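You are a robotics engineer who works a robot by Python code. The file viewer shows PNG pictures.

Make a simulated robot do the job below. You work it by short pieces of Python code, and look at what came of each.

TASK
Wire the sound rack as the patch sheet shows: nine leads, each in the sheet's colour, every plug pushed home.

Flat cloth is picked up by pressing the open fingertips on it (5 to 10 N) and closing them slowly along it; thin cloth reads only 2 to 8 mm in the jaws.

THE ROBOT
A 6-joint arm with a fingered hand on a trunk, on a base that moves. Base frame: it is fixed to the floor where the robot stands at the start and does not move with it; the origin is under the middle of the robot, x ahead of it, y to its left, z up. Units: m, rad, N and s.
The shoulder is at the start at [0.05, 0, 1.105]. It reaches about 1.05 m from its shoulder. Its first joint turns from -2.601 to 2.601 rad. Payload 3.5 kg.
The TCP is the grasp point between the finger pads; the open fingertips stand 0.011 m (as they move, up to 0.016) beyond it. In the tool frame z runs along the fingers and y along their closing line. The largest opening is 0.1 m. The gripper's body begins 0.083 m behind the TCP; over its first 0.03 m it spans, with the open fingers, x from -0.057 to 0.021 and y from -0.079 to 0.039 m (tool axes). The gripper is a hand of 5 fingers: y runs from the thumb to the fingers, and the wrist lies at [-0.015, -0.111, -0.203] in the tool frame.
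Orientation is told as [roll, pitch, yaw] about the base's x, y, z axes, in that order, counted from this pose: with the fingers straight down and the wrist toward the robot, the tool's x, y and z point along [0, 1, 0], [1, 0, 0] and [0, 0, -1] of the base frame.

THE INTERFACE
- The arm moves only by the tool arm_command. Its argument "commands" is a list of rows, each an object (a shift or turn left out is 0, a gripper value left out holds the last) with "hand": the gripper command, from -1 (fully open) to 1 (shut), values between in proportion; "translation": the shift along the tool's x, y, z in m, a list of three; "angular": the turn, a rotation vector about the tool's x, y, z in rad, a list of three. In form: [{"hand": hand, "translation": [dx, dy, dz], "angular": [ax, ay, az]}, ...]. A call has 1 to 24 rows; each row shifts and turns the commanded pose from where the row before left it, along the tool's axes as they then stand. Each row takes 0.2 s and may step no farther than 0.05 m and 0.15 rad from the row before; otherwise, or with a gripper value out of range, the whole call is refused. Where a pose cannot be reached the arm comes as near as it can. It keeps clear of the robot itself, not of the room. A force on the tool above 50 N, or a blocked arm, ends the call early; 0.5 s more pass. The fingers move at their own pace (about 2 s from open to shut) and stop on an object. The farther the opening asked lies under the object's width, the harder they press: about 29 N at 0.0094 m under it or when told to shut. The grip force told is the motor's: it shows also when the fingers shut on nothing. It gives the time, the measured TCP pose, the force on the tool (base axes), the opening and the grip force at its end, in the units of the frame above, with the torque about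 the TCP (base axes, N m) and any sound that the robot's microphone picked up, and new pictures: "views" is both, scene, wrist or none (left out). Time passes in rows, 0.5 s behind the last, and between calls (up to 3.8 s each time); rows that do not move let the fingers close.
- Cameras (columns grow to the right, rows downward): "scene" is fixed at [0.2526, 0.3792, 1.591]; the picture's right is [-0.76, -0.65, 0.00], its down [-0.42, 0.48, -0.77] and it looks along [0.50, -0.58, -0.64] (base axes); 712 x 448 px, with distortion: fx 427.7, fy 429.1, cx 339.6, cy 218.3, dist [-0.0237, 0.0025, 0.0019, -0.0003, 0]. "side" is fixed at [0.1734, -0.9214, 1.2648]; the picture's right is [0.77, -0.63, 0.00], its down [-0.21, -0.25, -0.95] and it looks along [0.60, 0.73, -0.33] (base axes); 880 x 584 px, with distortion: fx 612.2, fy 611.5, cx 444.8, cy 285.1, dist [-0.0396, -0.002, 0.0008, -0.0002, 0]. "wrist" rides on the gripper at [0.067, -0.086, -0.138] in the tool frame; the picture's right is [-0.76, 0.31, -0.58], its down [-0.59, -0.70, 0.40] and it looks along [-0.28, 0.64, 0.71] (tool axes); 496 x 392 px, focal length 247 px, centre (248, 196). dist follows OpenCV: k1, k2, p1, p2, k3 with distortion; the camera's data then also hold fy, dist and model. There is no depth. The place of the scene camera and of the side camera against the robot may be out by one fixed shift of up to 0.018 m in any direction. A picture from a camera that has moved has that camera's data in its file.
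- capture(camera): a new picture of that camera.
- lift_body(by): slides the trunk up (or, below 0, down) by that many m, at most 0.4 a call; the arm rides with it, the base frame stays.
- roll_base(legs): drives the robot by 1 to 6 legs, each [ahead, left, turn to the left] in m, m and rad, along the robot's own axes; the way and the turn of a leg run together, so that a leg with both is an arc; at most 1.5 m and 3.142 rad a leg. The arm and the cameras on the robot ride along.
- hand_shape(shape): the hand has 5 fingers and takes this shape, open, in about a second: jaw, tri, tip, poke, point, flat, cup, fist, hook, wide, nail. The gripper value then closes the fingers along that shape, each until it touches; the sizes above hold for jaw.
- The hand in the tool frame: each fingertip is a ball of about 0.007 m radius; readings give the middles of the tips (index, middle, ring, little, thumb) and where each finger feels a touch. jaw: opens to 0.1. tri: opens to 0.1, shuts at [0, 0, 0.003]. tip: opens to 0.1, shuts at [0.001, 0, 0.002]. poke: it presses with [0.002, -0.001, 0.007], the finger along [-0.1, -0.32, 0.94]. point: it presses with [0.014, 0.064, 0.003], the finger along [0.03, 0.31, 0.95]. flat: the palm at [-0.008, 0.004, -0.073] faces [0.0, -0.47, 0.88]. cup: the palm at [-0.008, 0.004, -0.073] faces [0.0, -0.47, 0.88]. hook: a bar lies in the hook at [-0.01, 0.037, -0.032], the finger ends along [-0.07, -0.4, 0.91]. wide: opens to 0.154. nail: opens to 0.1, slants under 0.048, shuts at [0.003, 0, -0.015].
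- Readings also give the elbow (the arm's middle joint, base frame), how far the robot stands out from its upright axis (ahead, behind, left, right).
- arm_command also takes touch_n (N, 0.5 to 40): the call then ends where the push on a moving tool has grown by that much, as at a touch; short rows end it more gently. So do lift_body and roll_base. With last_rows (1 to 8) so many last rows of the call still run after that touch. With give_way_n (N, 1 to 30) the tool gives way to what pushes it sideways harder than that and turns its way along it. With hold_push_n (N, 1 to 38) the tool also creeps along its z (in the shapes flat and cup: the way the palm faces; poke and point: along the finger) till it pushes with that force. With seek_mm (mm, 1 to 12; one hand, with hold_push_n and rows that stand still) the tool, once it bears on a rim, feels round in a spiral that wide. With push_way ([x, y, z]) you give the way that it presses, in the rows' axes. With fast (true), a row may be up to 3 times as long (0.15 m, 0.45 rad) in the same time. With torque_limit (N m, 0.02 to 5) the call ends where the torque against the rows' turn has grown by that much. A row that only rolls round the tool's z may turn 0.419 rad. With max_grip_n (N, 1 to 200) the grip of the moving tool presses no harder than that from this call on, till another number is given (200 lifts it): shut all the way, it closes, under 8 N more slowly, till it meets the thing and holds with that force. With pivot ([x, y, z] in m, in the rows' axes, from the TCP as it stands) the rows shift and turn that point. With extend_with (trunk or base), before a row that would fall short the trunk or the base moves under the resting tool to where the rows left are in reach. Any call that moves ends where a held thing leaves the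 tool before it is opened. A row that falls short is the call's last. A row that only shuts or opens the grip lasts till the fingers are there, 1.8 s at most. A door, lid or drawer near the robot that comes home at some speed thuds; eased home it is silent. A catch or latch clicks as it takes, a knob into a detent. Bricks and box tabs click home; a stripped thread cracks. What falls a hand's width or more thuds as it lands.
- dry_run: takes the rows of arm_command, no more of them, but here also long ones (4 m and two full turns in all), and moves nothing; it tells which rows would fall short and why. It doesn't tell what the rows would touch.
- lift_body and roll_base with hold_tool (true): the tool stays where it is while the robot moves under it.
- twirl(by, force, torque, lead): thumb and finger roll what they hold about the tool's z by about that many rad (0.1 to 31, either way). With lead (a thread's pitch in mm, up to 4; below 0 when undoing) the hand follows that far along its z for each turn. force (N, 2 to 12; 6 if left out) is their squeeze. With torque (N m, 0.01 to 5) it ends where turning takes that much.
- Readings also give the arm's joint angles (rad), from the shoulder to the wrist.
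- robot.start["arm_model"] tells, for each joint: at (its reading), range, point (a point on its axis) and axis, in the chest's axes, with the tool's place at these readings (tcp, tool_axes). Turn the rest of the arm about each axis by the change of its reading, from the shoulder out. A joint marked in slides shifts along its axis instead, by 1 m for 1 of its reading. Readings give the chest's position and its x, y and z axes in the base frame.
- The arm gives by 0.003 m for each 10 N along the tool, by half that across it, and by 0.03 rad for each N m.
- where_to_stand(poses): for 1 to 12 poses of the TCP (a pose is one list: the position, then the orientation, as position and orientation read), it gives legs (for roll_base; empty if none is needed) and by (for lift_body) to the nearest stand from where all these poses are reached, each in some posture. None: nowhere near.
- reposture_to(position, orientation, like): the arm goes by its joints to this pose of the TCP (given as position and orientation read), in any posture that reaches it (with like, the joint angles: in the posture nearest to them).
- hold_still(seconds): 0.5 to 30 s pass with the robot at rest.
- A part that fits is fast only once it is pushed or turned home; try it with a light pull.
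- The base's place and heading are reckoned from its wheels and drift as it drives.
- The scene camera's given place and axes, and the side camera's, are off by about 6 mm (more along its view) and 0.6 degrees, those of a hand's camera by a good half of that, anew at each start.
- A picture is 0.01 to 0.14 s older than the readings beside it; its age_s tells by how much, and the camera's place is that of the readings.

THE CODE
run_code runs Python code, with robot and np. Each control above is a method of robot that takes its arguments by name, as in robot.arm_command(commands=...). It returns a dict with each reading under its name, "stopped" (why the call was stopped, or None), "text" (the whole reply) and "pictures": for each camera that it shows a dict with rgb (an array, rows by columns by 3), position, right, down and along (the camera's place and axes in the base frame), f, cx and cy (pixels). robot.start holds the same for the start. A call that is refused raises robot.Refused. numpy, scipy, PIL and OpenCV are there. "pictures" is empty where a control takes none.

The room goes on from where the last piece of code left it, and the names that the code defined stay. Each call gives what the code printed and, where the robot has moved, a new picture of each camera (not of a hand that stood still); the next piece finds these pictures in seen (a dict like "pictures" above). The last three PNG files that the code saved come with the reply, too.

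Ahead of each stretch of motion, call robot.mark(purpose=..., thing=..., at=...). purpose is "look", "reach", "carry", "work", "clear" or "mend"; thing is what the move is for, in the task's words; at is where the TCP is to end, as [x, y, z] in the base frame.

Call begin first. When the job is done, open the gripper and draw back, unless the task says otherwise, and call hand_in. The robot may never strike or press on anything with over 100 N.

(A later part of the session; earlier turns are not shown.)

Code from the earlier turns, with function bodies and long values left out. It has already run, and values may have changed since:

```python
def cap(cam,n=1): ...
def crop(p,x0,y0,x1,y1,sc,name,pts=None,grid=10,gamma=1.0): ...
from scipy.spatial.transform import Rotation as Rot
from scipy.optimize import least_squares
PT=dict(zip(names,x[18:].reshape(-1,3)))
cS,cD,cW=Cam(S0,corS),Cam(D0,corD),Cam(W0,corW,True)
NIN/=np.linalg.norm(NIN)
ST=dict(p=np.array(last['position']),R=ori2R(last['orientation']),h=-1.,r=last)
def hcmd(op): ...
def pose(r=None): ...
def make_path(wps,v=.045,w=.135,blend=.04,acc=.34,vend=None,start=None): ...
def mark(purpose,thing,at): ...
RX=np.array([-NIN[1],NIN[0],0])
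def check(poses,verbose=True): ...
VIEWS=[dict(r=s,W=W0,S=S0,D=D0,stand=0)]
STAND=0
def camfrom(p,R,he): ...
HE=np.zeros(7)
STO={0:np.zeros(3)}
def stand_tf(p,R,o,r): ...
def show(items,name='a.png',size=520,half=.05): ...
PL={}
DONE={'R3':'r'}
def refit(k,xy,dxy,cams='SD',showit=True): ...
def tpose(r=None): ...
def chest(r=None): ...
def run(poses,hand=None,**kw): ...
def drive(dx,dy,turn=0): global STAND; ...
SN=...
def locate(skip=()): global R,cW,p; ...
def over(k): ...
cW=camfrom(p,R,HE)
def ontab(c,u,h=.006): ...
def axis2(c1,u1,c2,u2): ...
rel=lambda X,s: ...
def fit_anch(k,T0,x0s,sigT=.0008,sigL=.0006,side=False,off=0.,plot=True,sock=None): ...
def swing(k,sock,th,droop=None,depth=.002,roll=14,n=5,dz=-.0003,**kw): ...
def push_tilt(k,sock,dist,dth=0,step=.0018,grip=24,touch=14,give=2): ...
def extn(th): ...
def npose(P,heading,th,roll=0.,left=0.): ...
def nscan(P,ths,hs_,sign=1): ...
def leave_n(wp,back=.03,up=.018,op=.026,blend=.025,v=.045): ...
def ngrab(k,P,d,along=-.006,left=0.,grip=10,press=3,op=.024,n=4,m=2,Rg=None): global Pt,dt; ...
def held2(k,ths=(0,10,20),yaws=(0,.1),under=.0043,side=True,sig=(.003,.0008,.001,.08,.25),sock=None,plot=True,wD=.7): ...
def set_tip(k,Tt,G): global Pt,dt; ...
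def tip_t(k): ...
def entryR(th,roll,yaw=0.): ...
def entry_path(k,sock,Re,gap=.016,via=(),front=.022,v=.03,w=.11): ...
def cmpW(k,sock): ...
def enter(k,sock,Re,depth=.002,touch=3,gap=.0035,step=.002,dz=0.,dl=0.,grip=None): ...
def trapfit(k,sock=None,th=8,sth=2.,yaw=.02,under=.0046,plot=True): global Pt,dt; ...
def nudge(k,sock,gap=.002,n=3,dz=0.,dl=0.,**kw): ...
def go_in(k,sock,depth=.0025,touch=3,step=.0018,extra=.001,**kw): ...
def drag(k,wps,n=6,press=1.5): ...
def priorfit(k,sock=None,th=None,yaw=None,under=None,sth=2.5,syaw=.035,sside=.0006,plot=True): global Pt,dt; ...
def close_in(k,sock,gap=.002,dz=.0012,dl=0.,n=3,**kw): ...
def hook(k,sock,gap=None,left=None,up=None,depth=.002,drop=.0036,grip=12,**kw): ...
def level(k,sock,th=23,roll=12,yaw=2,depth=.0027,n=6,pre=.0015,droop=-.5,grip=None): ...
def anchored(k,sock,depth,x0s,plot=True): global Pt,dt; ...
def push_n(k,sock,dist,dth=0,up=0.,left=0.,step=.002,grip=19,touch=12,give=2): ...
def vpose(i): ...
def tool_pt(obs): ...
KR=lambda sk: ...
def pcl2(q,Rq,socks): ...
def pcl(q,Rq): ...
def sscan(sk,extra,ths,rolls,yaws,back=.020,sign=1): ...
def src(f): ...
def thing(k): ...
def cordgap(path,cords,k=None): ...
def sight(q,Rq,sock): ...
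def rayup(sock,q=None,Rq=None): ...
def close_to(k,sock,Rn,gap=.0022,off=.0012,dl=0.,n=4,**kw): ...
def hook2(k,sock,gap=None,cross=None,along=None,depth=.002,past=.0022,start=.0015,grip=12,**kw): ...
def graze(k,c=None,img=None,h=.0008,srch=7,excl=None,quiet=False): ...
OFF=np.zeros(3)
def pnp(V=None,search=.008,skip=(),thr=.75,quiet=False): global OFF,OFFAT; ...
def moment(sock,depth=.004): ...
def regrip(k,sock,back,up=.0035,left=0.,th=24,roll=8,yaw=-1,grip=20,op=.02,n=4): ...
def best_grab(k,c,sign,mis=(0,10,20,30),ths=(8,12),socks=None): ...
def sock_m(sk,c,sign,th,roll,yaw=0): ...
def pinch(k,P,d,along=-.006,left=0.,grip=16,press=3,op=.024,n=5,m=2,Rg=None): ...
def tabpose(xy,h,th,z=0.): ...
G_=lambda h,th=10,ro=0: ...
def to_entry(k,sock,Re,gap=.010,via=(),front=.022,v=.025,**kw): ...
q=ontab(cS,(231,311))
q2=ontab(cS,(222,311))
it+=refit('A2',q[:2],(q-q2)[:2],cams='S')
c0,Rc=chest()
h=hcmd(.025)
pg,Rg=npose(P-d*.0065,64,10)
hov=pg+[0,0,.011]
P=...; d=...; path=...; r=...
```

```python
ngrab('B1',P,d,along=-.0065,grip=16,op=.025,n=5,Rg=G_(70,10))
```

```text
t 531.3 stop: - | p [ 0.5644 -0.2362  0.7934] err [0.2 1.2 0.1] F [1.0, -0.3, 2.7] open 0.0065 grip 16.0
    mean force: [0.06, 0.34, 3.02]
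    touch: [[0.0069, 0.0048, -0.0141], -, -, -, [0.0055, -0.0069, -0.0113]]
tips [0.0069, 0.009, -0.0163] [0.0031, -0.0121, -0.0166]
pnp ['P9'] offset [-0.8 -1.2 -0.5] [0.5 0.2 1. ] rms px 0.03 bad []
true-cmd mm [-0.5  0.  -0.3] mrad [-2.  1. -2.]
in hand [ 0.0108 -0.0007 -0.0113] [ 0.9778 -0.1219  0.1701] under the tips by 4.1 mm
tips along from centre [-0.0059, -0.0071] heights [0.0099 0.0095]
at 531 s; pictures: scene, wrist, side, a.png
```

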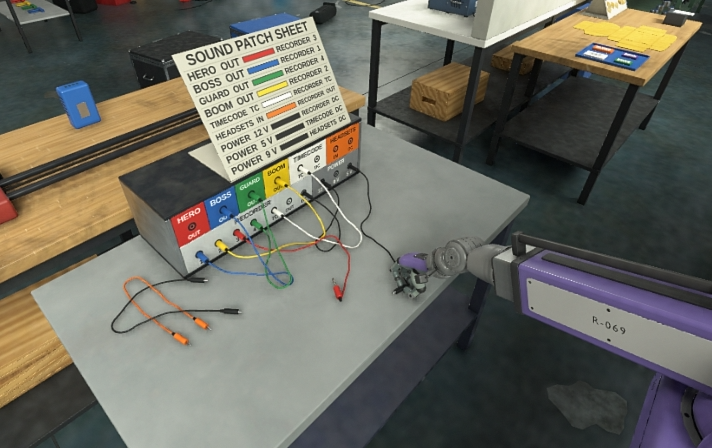

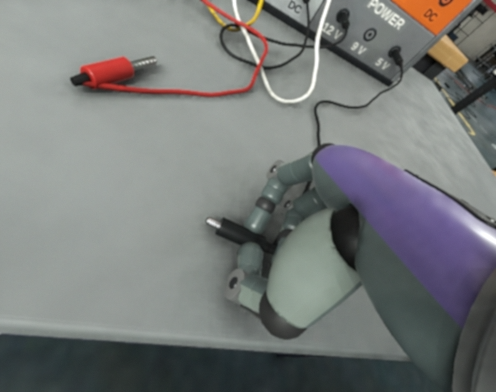

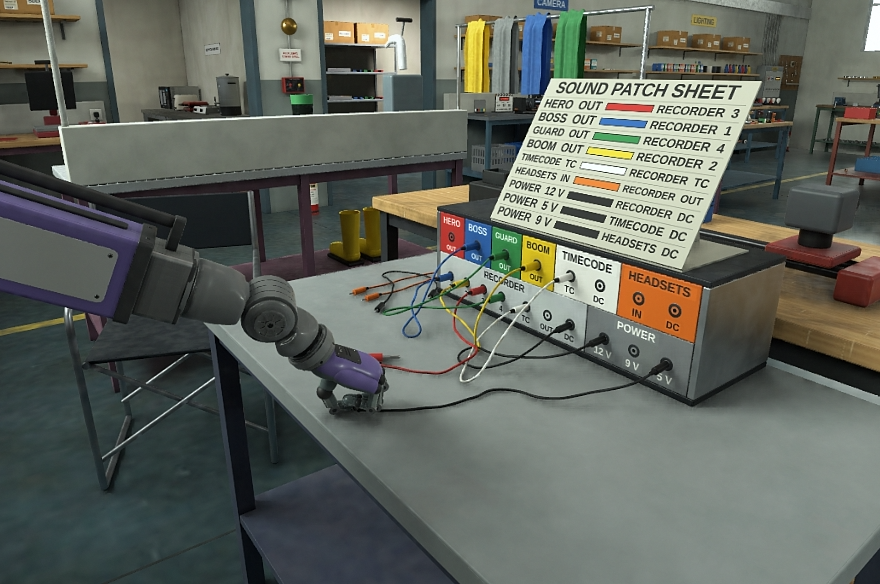

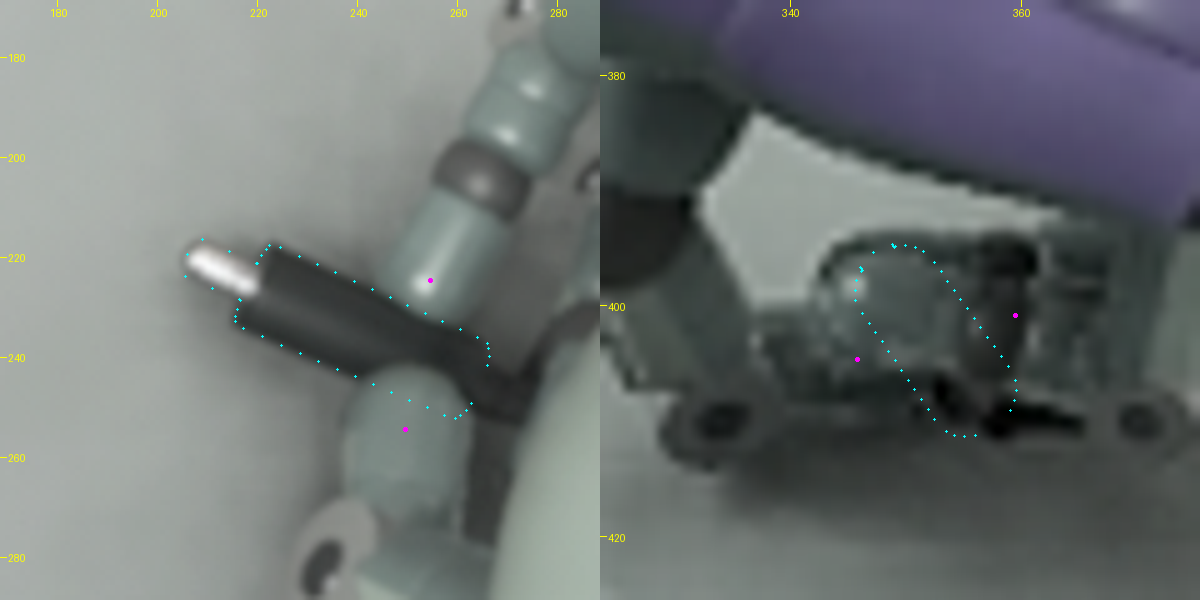

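```python
p0=ST['p'].copy();R0_=ST['R'].copy()
path=make_path([(p0+[.004,0,.016],Rot.from_rotvec([0,0,-.05]).as_matrix()@R0_),(np.array([.60,-.26,.865]),G_(35,12)),(np.array([.62,-.32,.915]),G_(-20,16,4))],v=.028,w=.11,blend=.02,acc=.17);m=check(path)
assert m[0]>.01
mark('carry',thing('B1')+' to '+SN['TDC'],PT['TDC']-NIN*.04)
r=run(path,1.,max_grip_n=14);print(r['fingertips'][0],r['fingertips'][4])
robot.capture(camera='wrist');locate();Pt,dt=held2('B1',ths=(4,10),yaws=(-.1,0.05))
```

```text
20 rows; margin 0.120 (joint 3, row 3) max step [0.02 0.02 0.   0.01 0.12 0.07 0.2 ] end [ 0.16  1.42  0.    0.12 -0.64 -1.34  1.99] | table 0.008 (0, 12) rack 0.291 (19, 16)
t 536.4 stop: - | p [ 0.6224 -0.3192  0.9153] err [2.4 0.8 0.3] F [-0.3, 0.9, 0.1] open 0.0051 grip 6.7
    touch: [[0.0037, 0.0062, -0.013], -, -, -, [0.0036, -0.0055, -0.0127]]
[0.0037, 0.0093, -0.0136] [0.004, -0.0106, -0.0168]
no rings; offset [0. 0. 0.]
true-cmd mm [2.4 0.8 0.3] mrad [-1.  1.  0.]
-3.833 along -7.7 side 1.4 under 4.4 yaw 0.055 theta_rel 9.2
-3.832 along -7.7 side 1.4 under 4.4 yaw 0.053 theta_rel 9.0
-3.832 along -7.6 side 1.5 under 4.4 yaw 0.051 theta_rel 8.9
at 536 s; pictures: scene, wrist, side, a.png
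```

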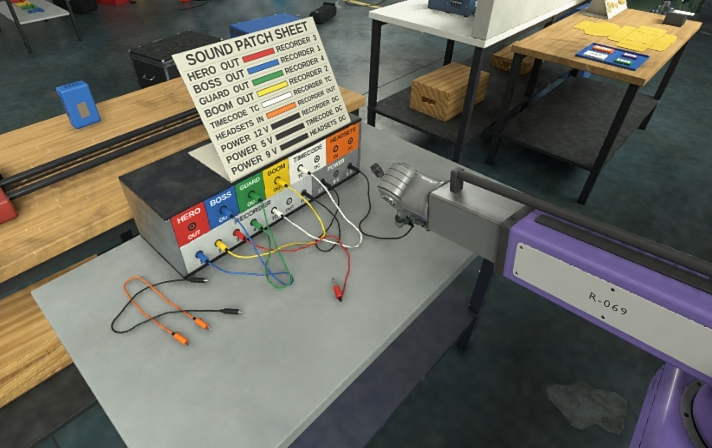

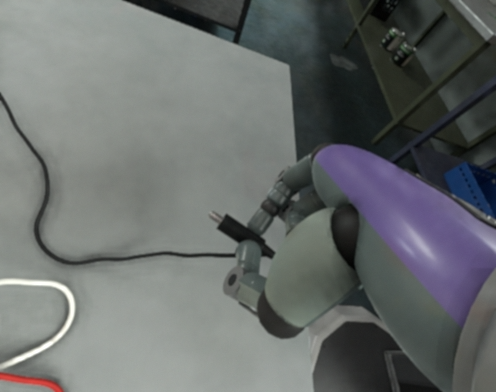

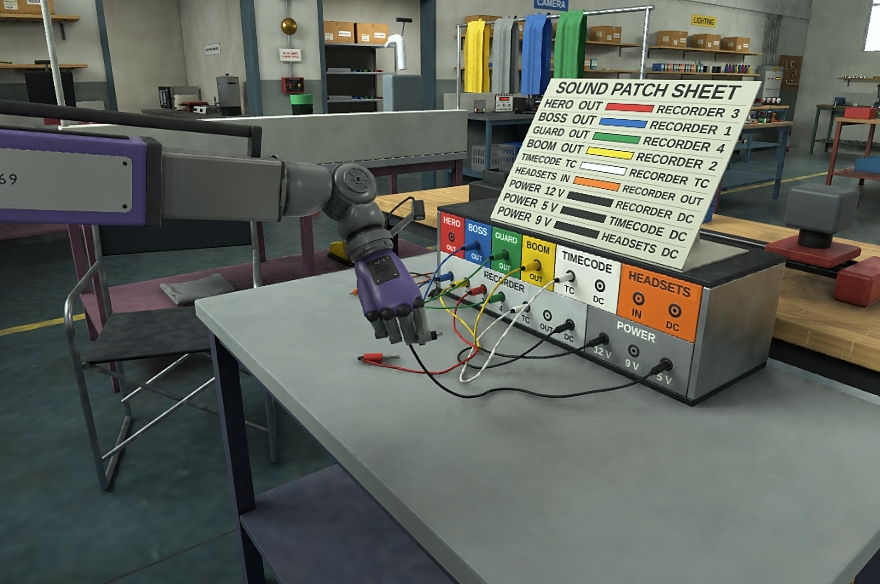

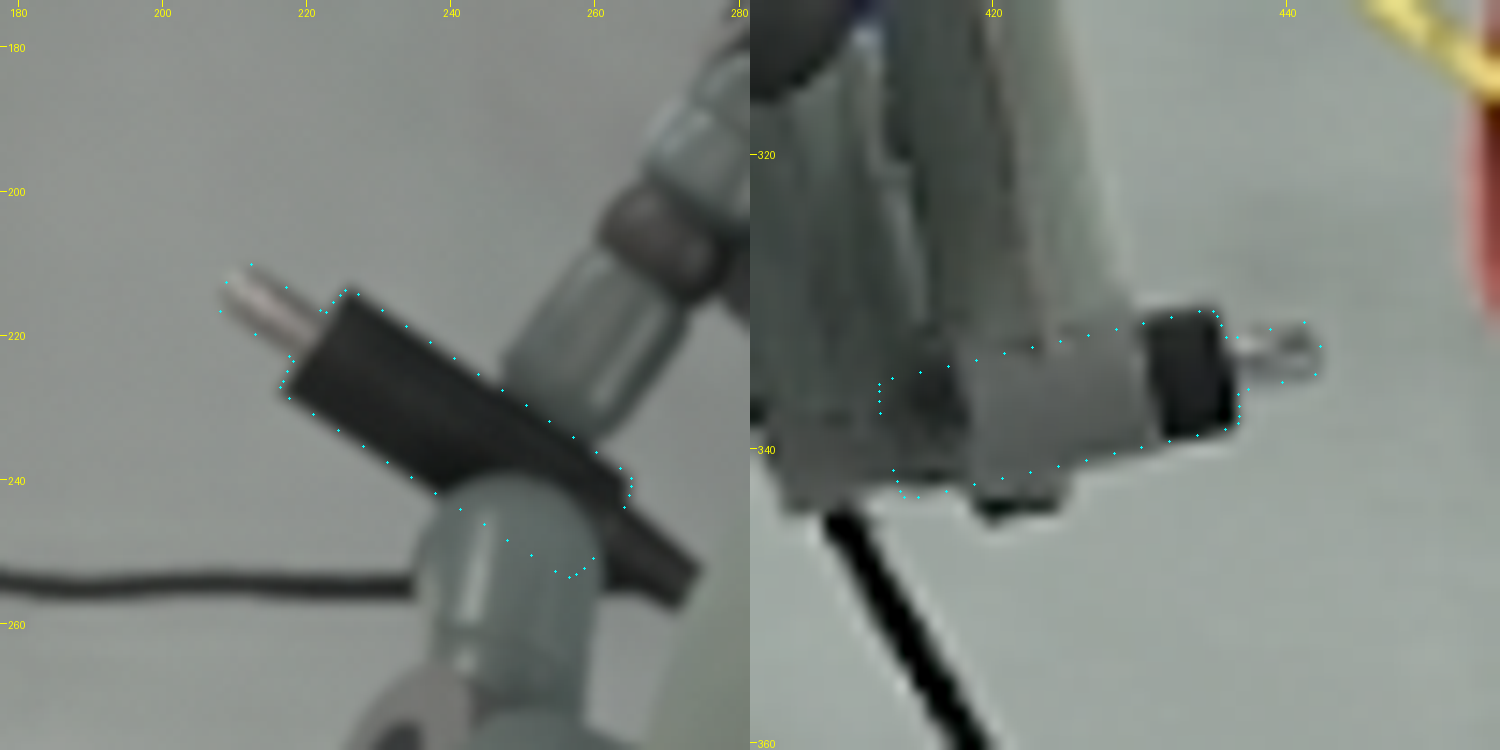

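```python
drive(.178,-.047,-.009)
print(ST['r']['opening'],ST['r']['fingertips'][0],ST['r']['fingertips'][4])
robot.capture(camera='wrist');locate();Pt,dt=held2('B1',ths=(8,),yaws=(0.05,))
sscan('TDC',[],[20,23],[4,8,12],[0,3],back=.02,sign=-1)
```

```text
t 538.3 stop: - | p [ 0.7978 -0.372   0.9152] err [0. 0. 0.] F [0.5, -0.3, 0.3] open 0.005 grip 6.5
    touch: [[0.0043, 0.0052, -0.0125], -, -, -, [0.0023, -0.0064, -0.0128]]
[0.1253, -0.1591, -0.003]
0.005 [0.0047, 0.0108, -0.0148] [0.004, -0.0106, -0.0168]
pnp ['P9', 'HDC'] offset [-1.  -4.5 -0.3] [0.3 0.7 1.8] rms px 0.05 bad []
true-cmd mm [-1.  -4.5 -0.3] mrad [ 1. -1. -2.]
-3.334 along -7.4 side 0.5 under 4.8 yaw 0.074 theta_rel 11.2
TDC with []
y  0 t 20  |r  4 m 0.58 rack 14 pl 17 TTC /12 |r  8 m 0.57 rack 14 pl 19 TTC /12 |r 12 m 0.57 rack 14 pl 21 TTC /12
y  0 t 23  |r  4 m 0.62 rack 14 pl 17 TTC /12 |r  8 m 0.62 rack 14 pl 19 TTC /12 |r 12 m 0.61 rack 14 pl 21 TTC /12
y  3 t 20  |r  4 m 0.60 rack 15 pl 17 TTC /12 |r  8 m 0.59 rack 15 pl 19 TTC /12 |r 12 m 0.58 rack 15 pl 21 TTC /12
y  3 t 23  |r  4 m 0.64 rack 15 pl 17 TTC /12 |r  8 m 0.63 rack 15 pl 19 TTC /12 |r 12 m 0.62 rack 15 pl 21 TTC /12
at 538 s; pictures: scene, wrist, side, a.png
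```

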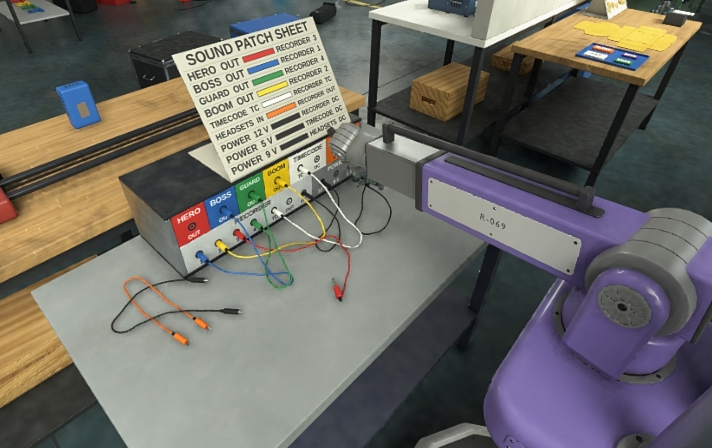

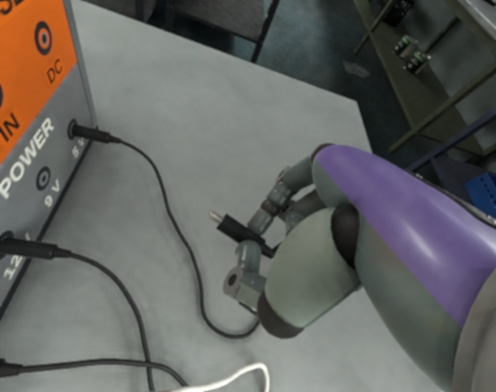

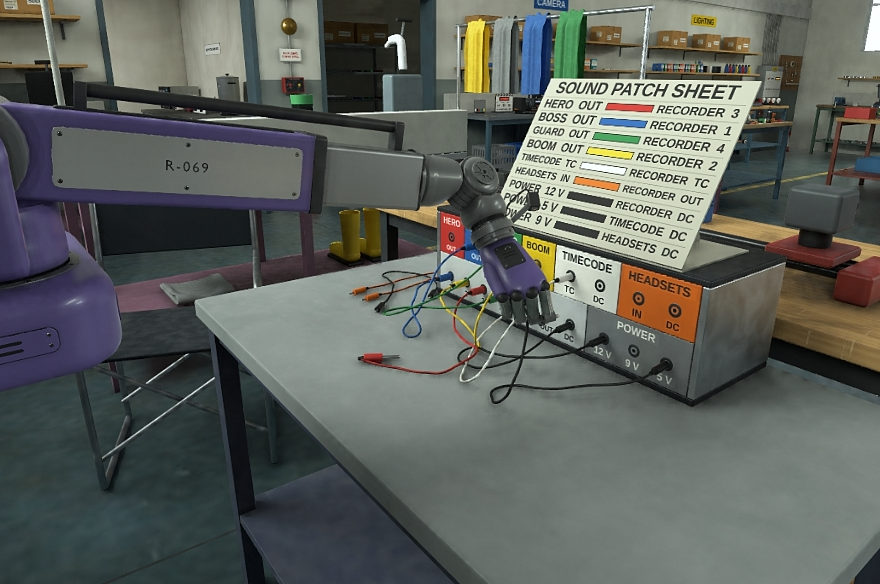

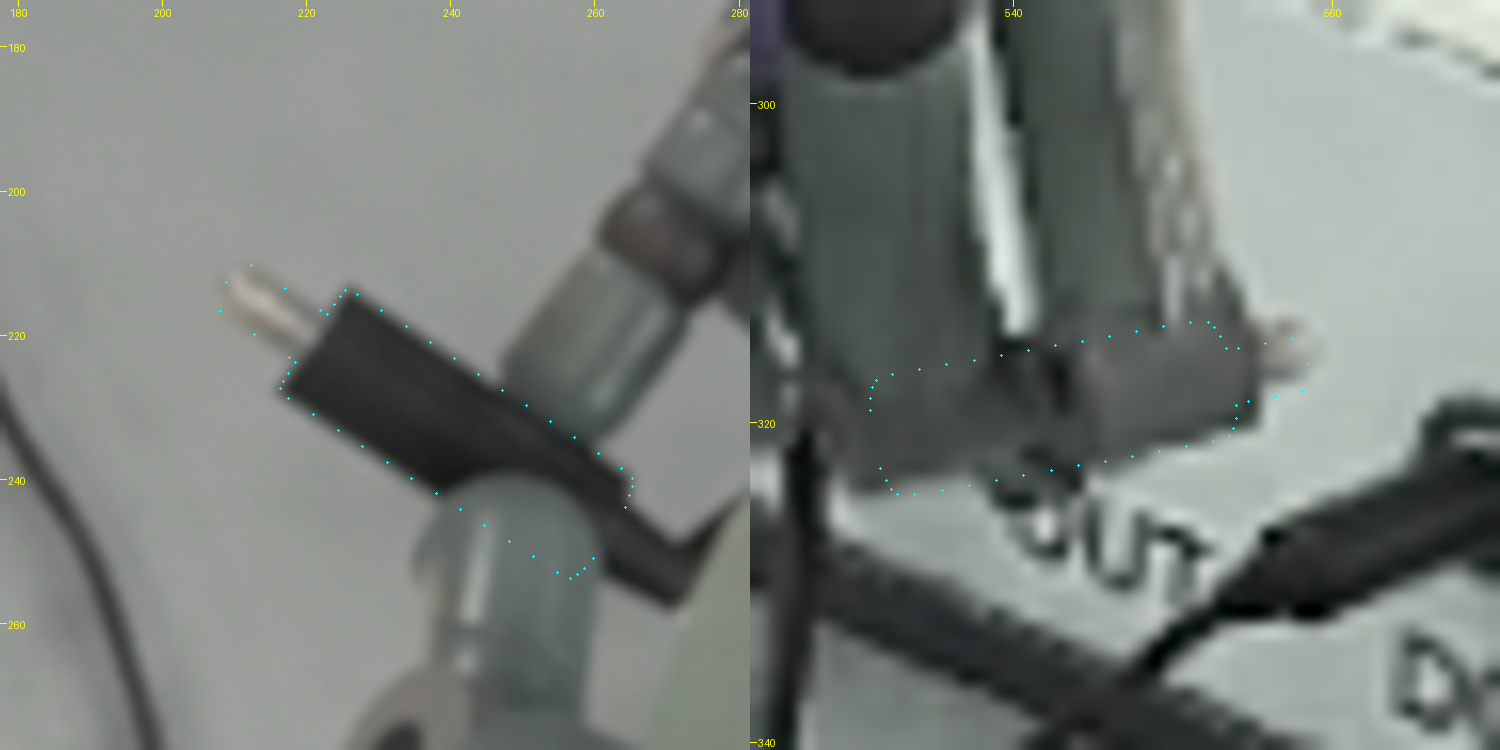

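```python
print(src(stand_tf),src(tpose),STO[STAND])
def restand(frac=1.):
    global OFF
    dv=OFF*[1,1,0]*frac;STO[STAND]=np.array(STO[STAND],float);STO[STAND][:2]+=dv[:2];ST['p']=ST['p']+dv;OFF=OFF-dv;print('stand',STO[STAND])
a=tpose()[0];restand();print(tpose()[0]-a)
priorfit('B1',th=9,yaw=.05,under=.0044,sth=1.2,plot=False)
```

```text
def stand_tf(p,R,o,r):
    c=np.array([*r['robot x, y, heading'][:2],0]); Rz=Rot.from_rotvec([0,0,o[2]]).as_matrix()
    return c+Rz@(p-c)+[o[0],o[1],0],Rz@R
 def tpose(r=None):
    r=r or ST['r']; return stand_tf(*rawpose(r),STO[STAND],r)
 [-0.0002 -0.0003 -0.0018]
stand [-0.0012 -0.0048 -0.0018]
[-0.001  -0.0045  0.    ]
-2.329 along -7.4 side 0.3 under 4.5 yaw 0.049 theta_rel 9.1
at 538 s; pictures: none, as the robot has not moved
```

```python
to_entry('B1','TDC',entryR(20,8,3),th=9,under=.0044)
```

```text
9 rows; margin 0.613 (joint 3, row 0) max step [0.   0.01 0.   0.01 0.03 0.05 0.07] end [ 0.17  1.45  0.    0.19 -0.51 -1.11  1.69] | table 0.128 (0, 12) rack 0.035 (8, 0)
gap to seated plugs 0.017, pin to rack 0.010
axis left -0.024 up 0.181 sight (np.float64(61.8), 'TTC')
t 540.5 stop: - | p [ 0.9194 -0.3546  0.922 ] err [-0.8  2.8 -1.6] F [-1.1, 0.0, -0.1] open 0.0043 grip 13.4
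    touch: [[0.0045, 0.0054, -0.0144], -, -, -, [0.0028, -0.0054, -0.0117]]
[0.0035, 0.0089, -0.0155] [0.0032, -0.011, -0.0154]
pnp ['TDC', 'HIN', 'HDC'] offset [ 1.2 -1.1  1.2] [-0.4  0.3  9. ] rms px 0.09 bad []
true-cmd mm [ 0.4  1.7 -0.3] mrad [ 0. -2. -9.]
-2.043 along -7.6 side 0.8 under 4.1 yaw 0.042 theta_rel 9.3
tip: gap 10.3 left 2.4 up 0.7 mm; axis left -0.025 up 0.180
lens [ 28.7  69.1 146.3]
at 541 s; pictures: scene, wrist, side, a.png
```

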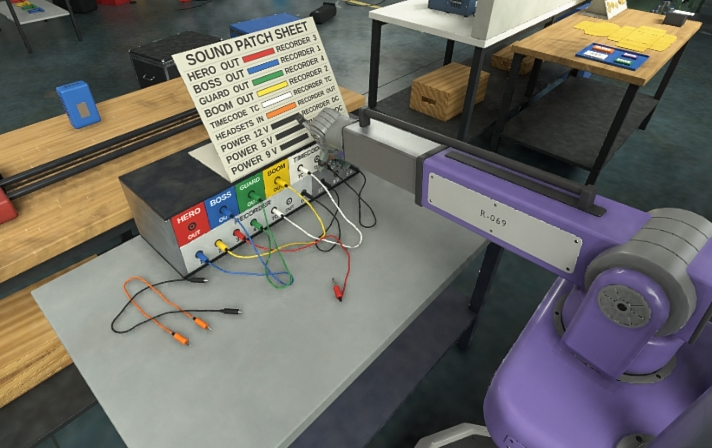

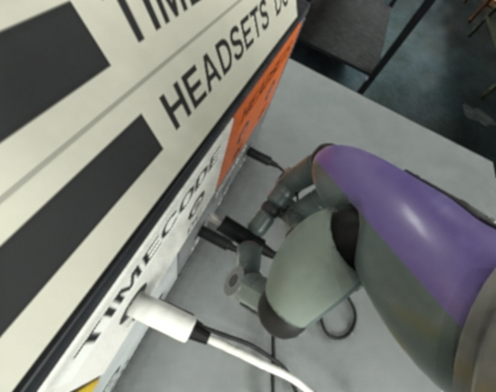

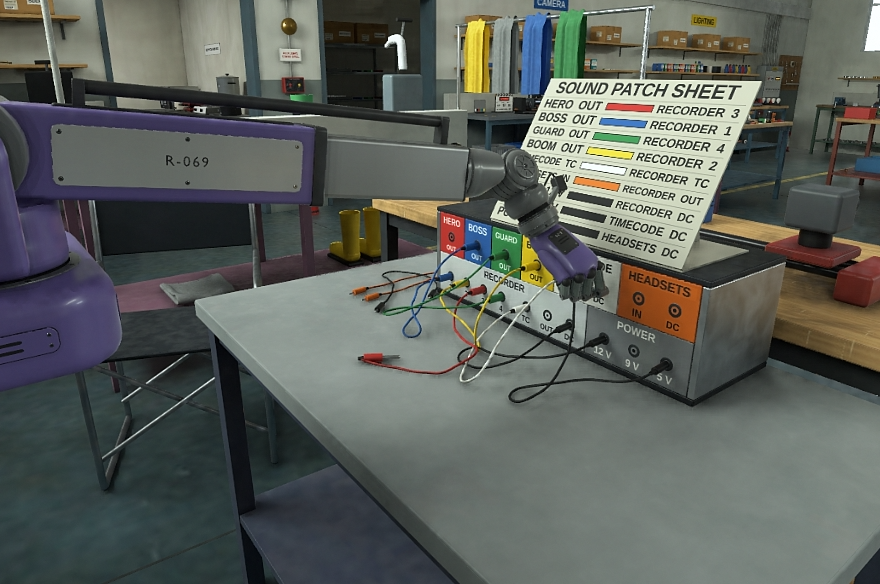

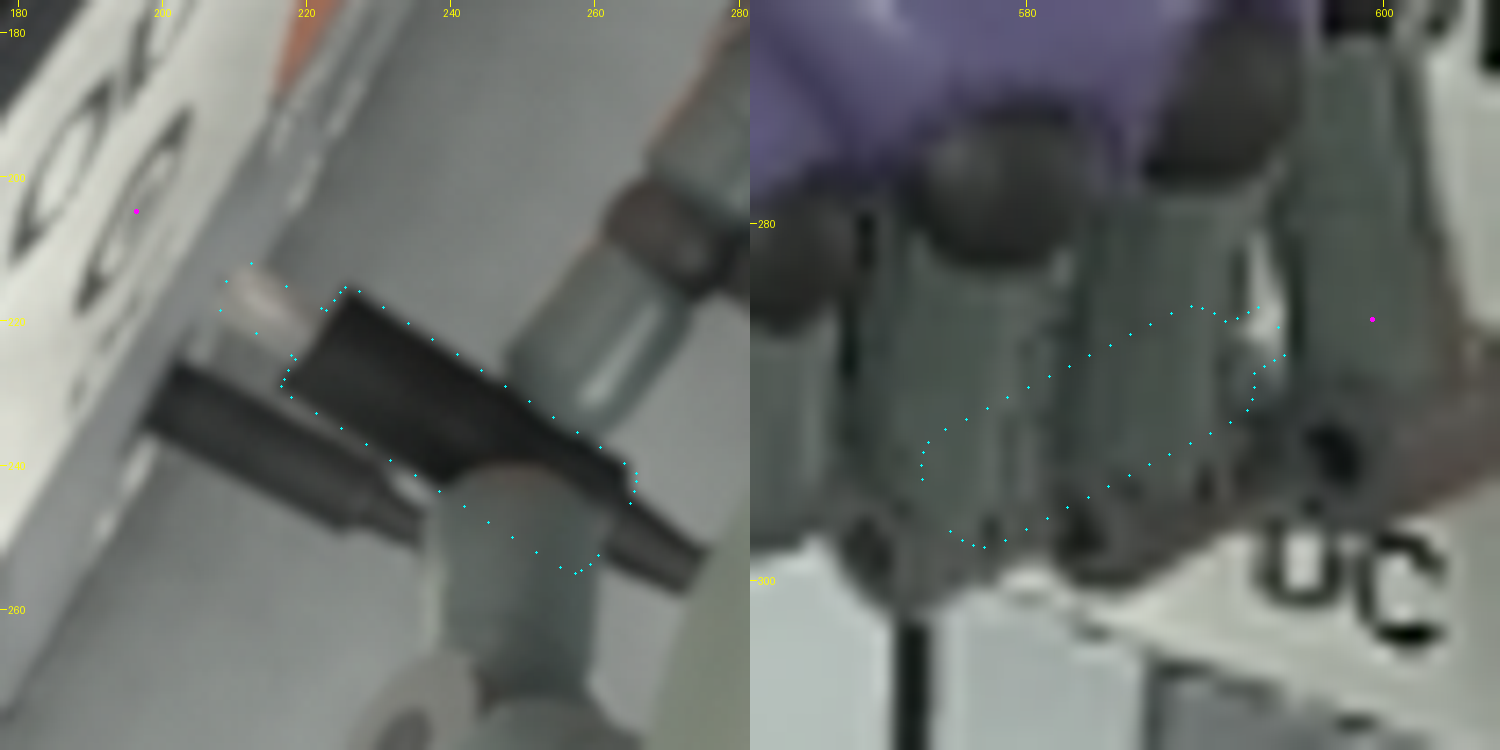

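```python
def fitstand():
    global OFF
    Vs={}
    for V in VIEWS:
        if V['stand']==STAND and V.get('obs'): Vs[V['r']['time']]=V
    Vs=list(Vs.values());o0=np.array(STO[STAND]);pz=[pose(V['r']) for V in Vs]
    def res(x):
        out=[(x[:3]-o0)/[.01,.01,.015]]
        for i,V in enumerate(Vs):
            q,Rq=stand_tf(*pz[i],x[:3],V['r']);e=x[3+6*i:9+6*i];c=camfrom(q+e[:3],Rq@Rot.from_rotvec(e[3:]).as_matrix(),HE)
            out+=[e[:3]/.0007,e[3:]/.0015]+[(c.proj(PT[k])-u)/.2 for k,u in V['obs'].items()]
        return np.concatenate(out)
    so=least_squares(res,np.r_[o0,np.zeros(6*len(Vs))],loss='soft_l1',x_scale=.001);a,Ra=tpose();STO[STAND]=so.x[:3].copy();b,Rb=tpose()
    ST['p']=ST['p']+b-a;ST['R']=Rb@Ra.T@ST['R'];OFF=np.zeros(3);print(len(Vs),'views; stand',so.x[:3],'cost',round(so.cost,1),(so.x[3:].reshape(-1,6)*1e3).round(1).tolist())
fitstand();locate();priorfit('B1','TDC',th=9,under=.0044,sth=1.5)
```

```text
2 views; stand [ 0.0017  0.0016 -0.0108] cost 2.7 [[-0.2, 0.6, -0.1, -0.3, -0.9, -0.9], [0.2, -0.6, 0.7, -0.2, 0.2, 0.7]]
pnp ['TDC', 'HIN', 'HDC', 'P9'] offset [ 0.2 -0.4  0.9] [ 1.4 -0.4  1.4] rms px 0.30 bad ['P9']
true-cmd mm [-0.6  2.4 -0.7] mrad [-1. -2. -1.]
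-2.033 along -7.6 side 0.8 under 4.1 yaw 0.040 theta_rel 9.2
tip: gap 10.3 left 2.4 up 0.4 mm; axis left -0.024 up 0.183
at 541 s; pictures: a.png
```

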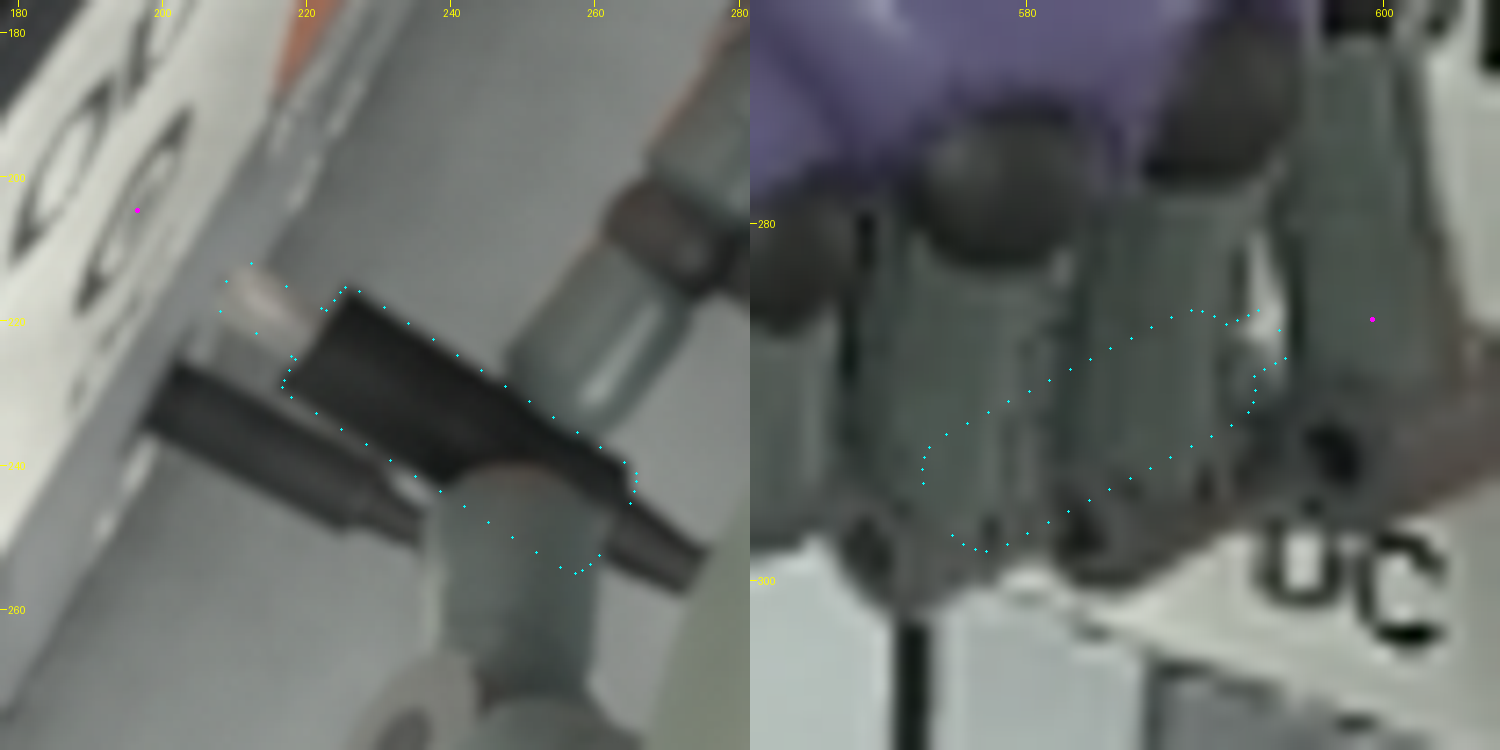

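```python
close_to('B1','TDC',entryR(20,8,3),gap=.002,off=.0013,th=9,under=.0044,sth=1.5)
```

```text
1 rows; margin 0.662 (joint 3, row 0) max step [0.01 0.01 0.   0.01 0.01 0.   0.02] end [ 0.17  1.46  0.    0.2  -0.5  -1.1   1.67] | table 0.136 (0, 7) rack 0.025 (0, 0)
t 541.8 stop: - | p [ 0.9292 -0.3595  0.9223] err [-0.2  1.2 -2.1] F [-0.1, 0.8, -0.2] open 0.0043 grip 13.6
    touch: [[0.0039, 0.0051, -0.0142], -, -, -, [0.0026, -0.006, -0.0114]]
tips [0.0035, 0.0089, -0.0155] [0.0032, -0.011, -0.0154]
no rings; offset [ 0.2 -0.4  0.9]
true-cmd mm [-0.   0.8 -1.2] mrad [-3. -3. -2.]
by the joints: tip: gap 1.4 left -1.0 up 0.7 mm; axis left -0.015 up 0.182
-2.152 along -7.3 side 0.7 under 3.9 yaw 0.032 theta_rel 9.3
tip: gap 1.7 left -0.7 up 0.7 mm; axis left -0.006 up 0.180
lens [ 20.1  65.9 146. ]
at 542 s; pictures: scene, wrist, side, a.png
```

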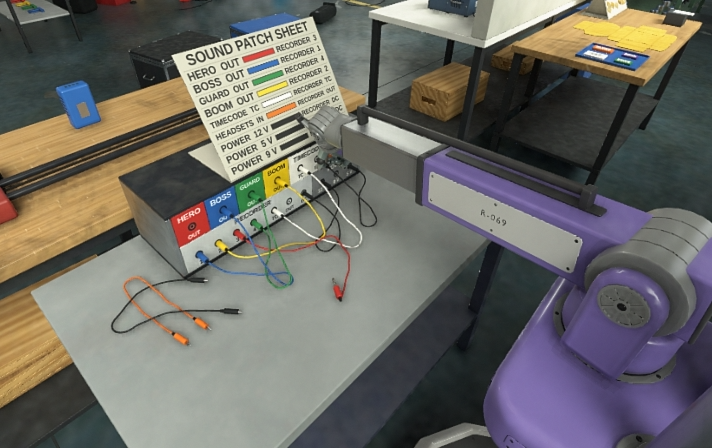

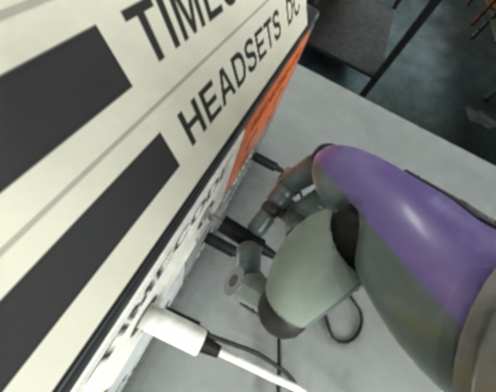

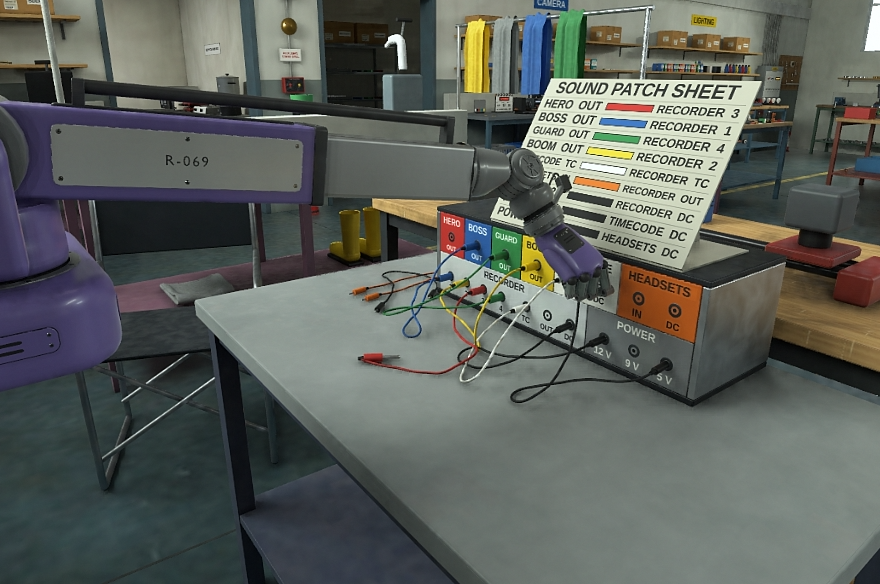

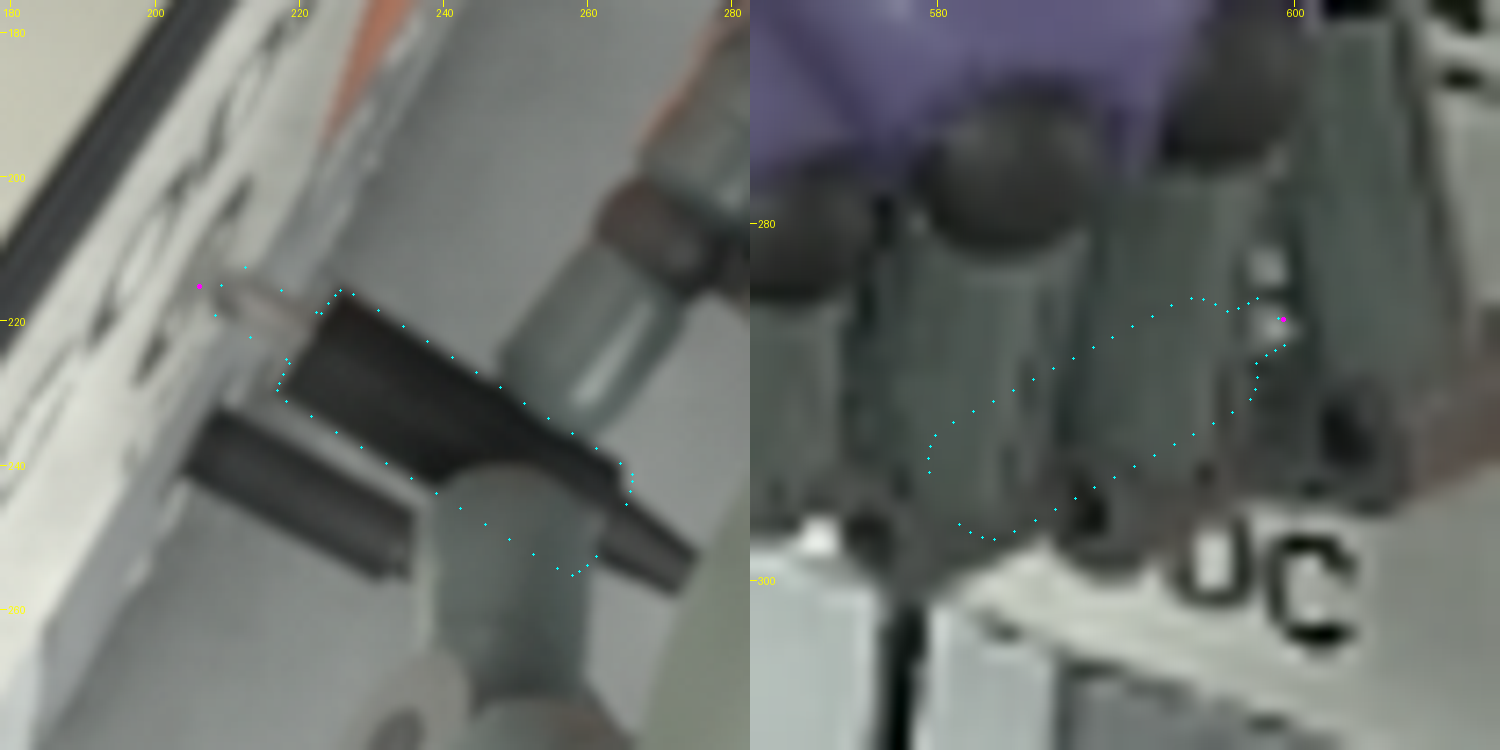

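```python
hook2('B1','TDC',gap=.0022,start=.0012,past=.0013,depth=.002,sth=2)
Q,d=anchored('B1','TDC',.0008,[(0,.2),(-.03,.3)]);moment('TDC')
```

```text
gap 2.2 cross -1.0 along 0.3
t 543.0 stop: - | p [ 0.9315 -0.3608  0.9217] err [-2.1 -0.2 -0.8] F [-3.1, -0.8, -0.7] open 0.0042 grip 11.9
    touch: [[0.0048, 0.0056, -0.0134], -, -, -, [0.0038, -0.0062, -0.0113]]
tips [0.0046, 0.0094, -0.0157] [0.0032, -0.011, -0.0154] [0.03, -0.02, 0.02]
no rings; offset [ 0.2 -0.4  0.9]
true-cmd mm [-1.9 -0.6  0. ] mrad [-1. -3. -4.]
by the joints: tip: gap -0.7 left -2.1 up 0.1 mm; axis left -0.009 up 0.180
-2.141 along -7.0 side 0.3 under 3.8 yaw 0.006 theta_rel 10.5
tip: gap -0.9 left -1.0 up -0.1 mm; axis left 0.020 up 0.164
-2.146 [ 0.0001 -0.0006  0.0002  0.0392  0.178 ]
-1.493 [-0.0011  0.0001 -0.0003  0.0113  0.3708]
droop 10.1; pinch along -7.1 above axis 3.9 mm; theta_rel 10.0 [ 0.0102 -0.0004 -0.0105] [ 0.9848 -0.0143  0.1733]
tip: gap -0.9 left -0.6 up 0.2 mm; axis left 0.039 up 0.175
F [-3.1 -0.8 -0.7] moment at the socket: pitch 0.011 yaw 0.051
at 543 s; pictures: scene, wrist, side, a.png
```

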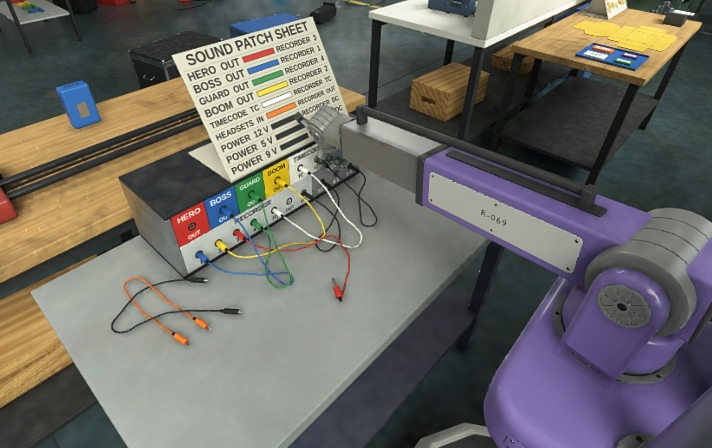

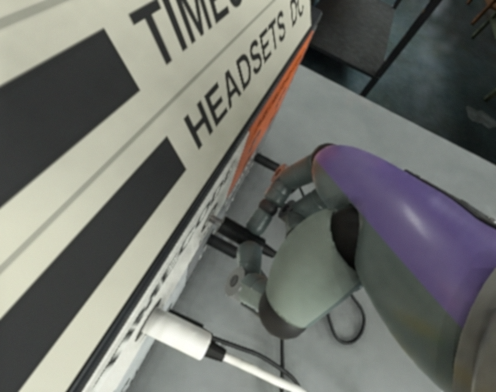

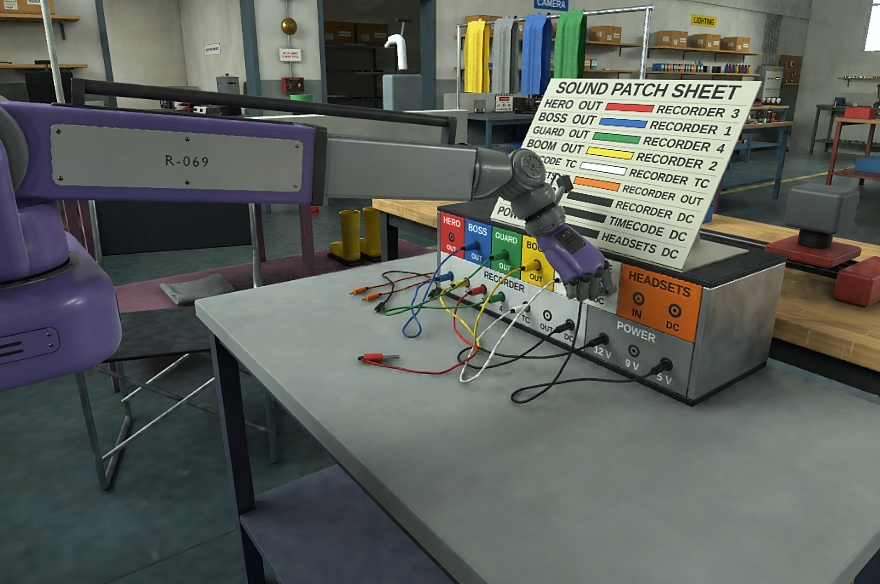

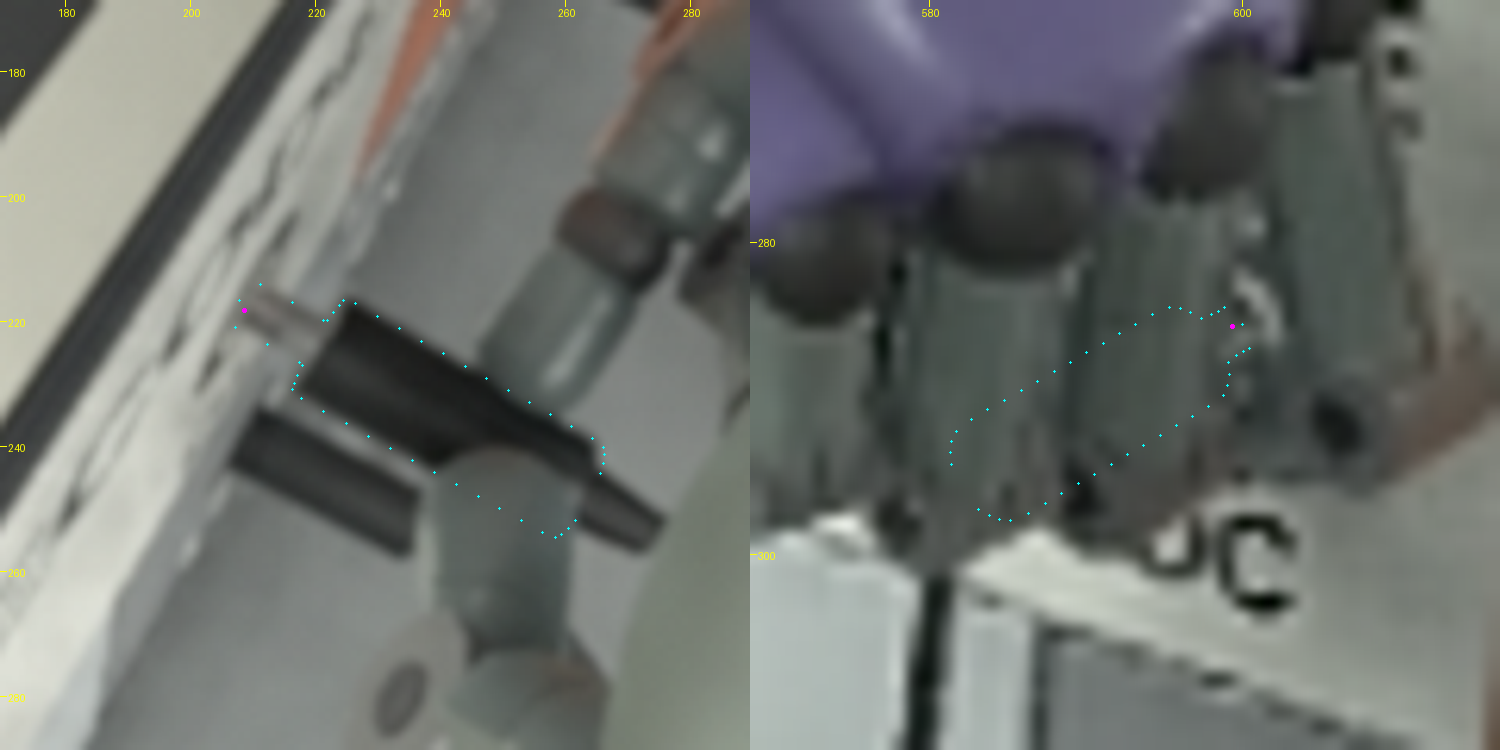

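```python
W8=cap('wrist',10)
u=cW.proj(PT['TDC']);print(u,cW.proj(PT['TDC']+RX*.0107),cW.proj(PT['TDC']-RX*.0107))
im=np.clip((W8['f32']-W8['f32'][195:240,190:235].min())/(W8['f32'][195:240,190:235].max()-W8['f32'][195:240,190:235].min())*255,0,255).astype(np.uint8)
crop(im,190,195,236,241,22,'a.png',pts=[u],grid=5)
ex=lambda X,Y_:(np.abs((X-209)*.45-(Y_-218)*.89)<5)&(X>205)
print(graze('TDC',img=W8['f32'],h=.0003,srch=3,excl=ex))
r=robot.hold_still(seconds=.5) if False else None
```

```text
[208.6531 218.2342] [200.4064 232.1591] [216.3284 205.2741]
TDC shift px [ 1.15 -2.05] ncc 0.82
(array([209.8068, 216.1816]), np.float64(0.8184527824578001))
at 543 s; pictures: a.png
```

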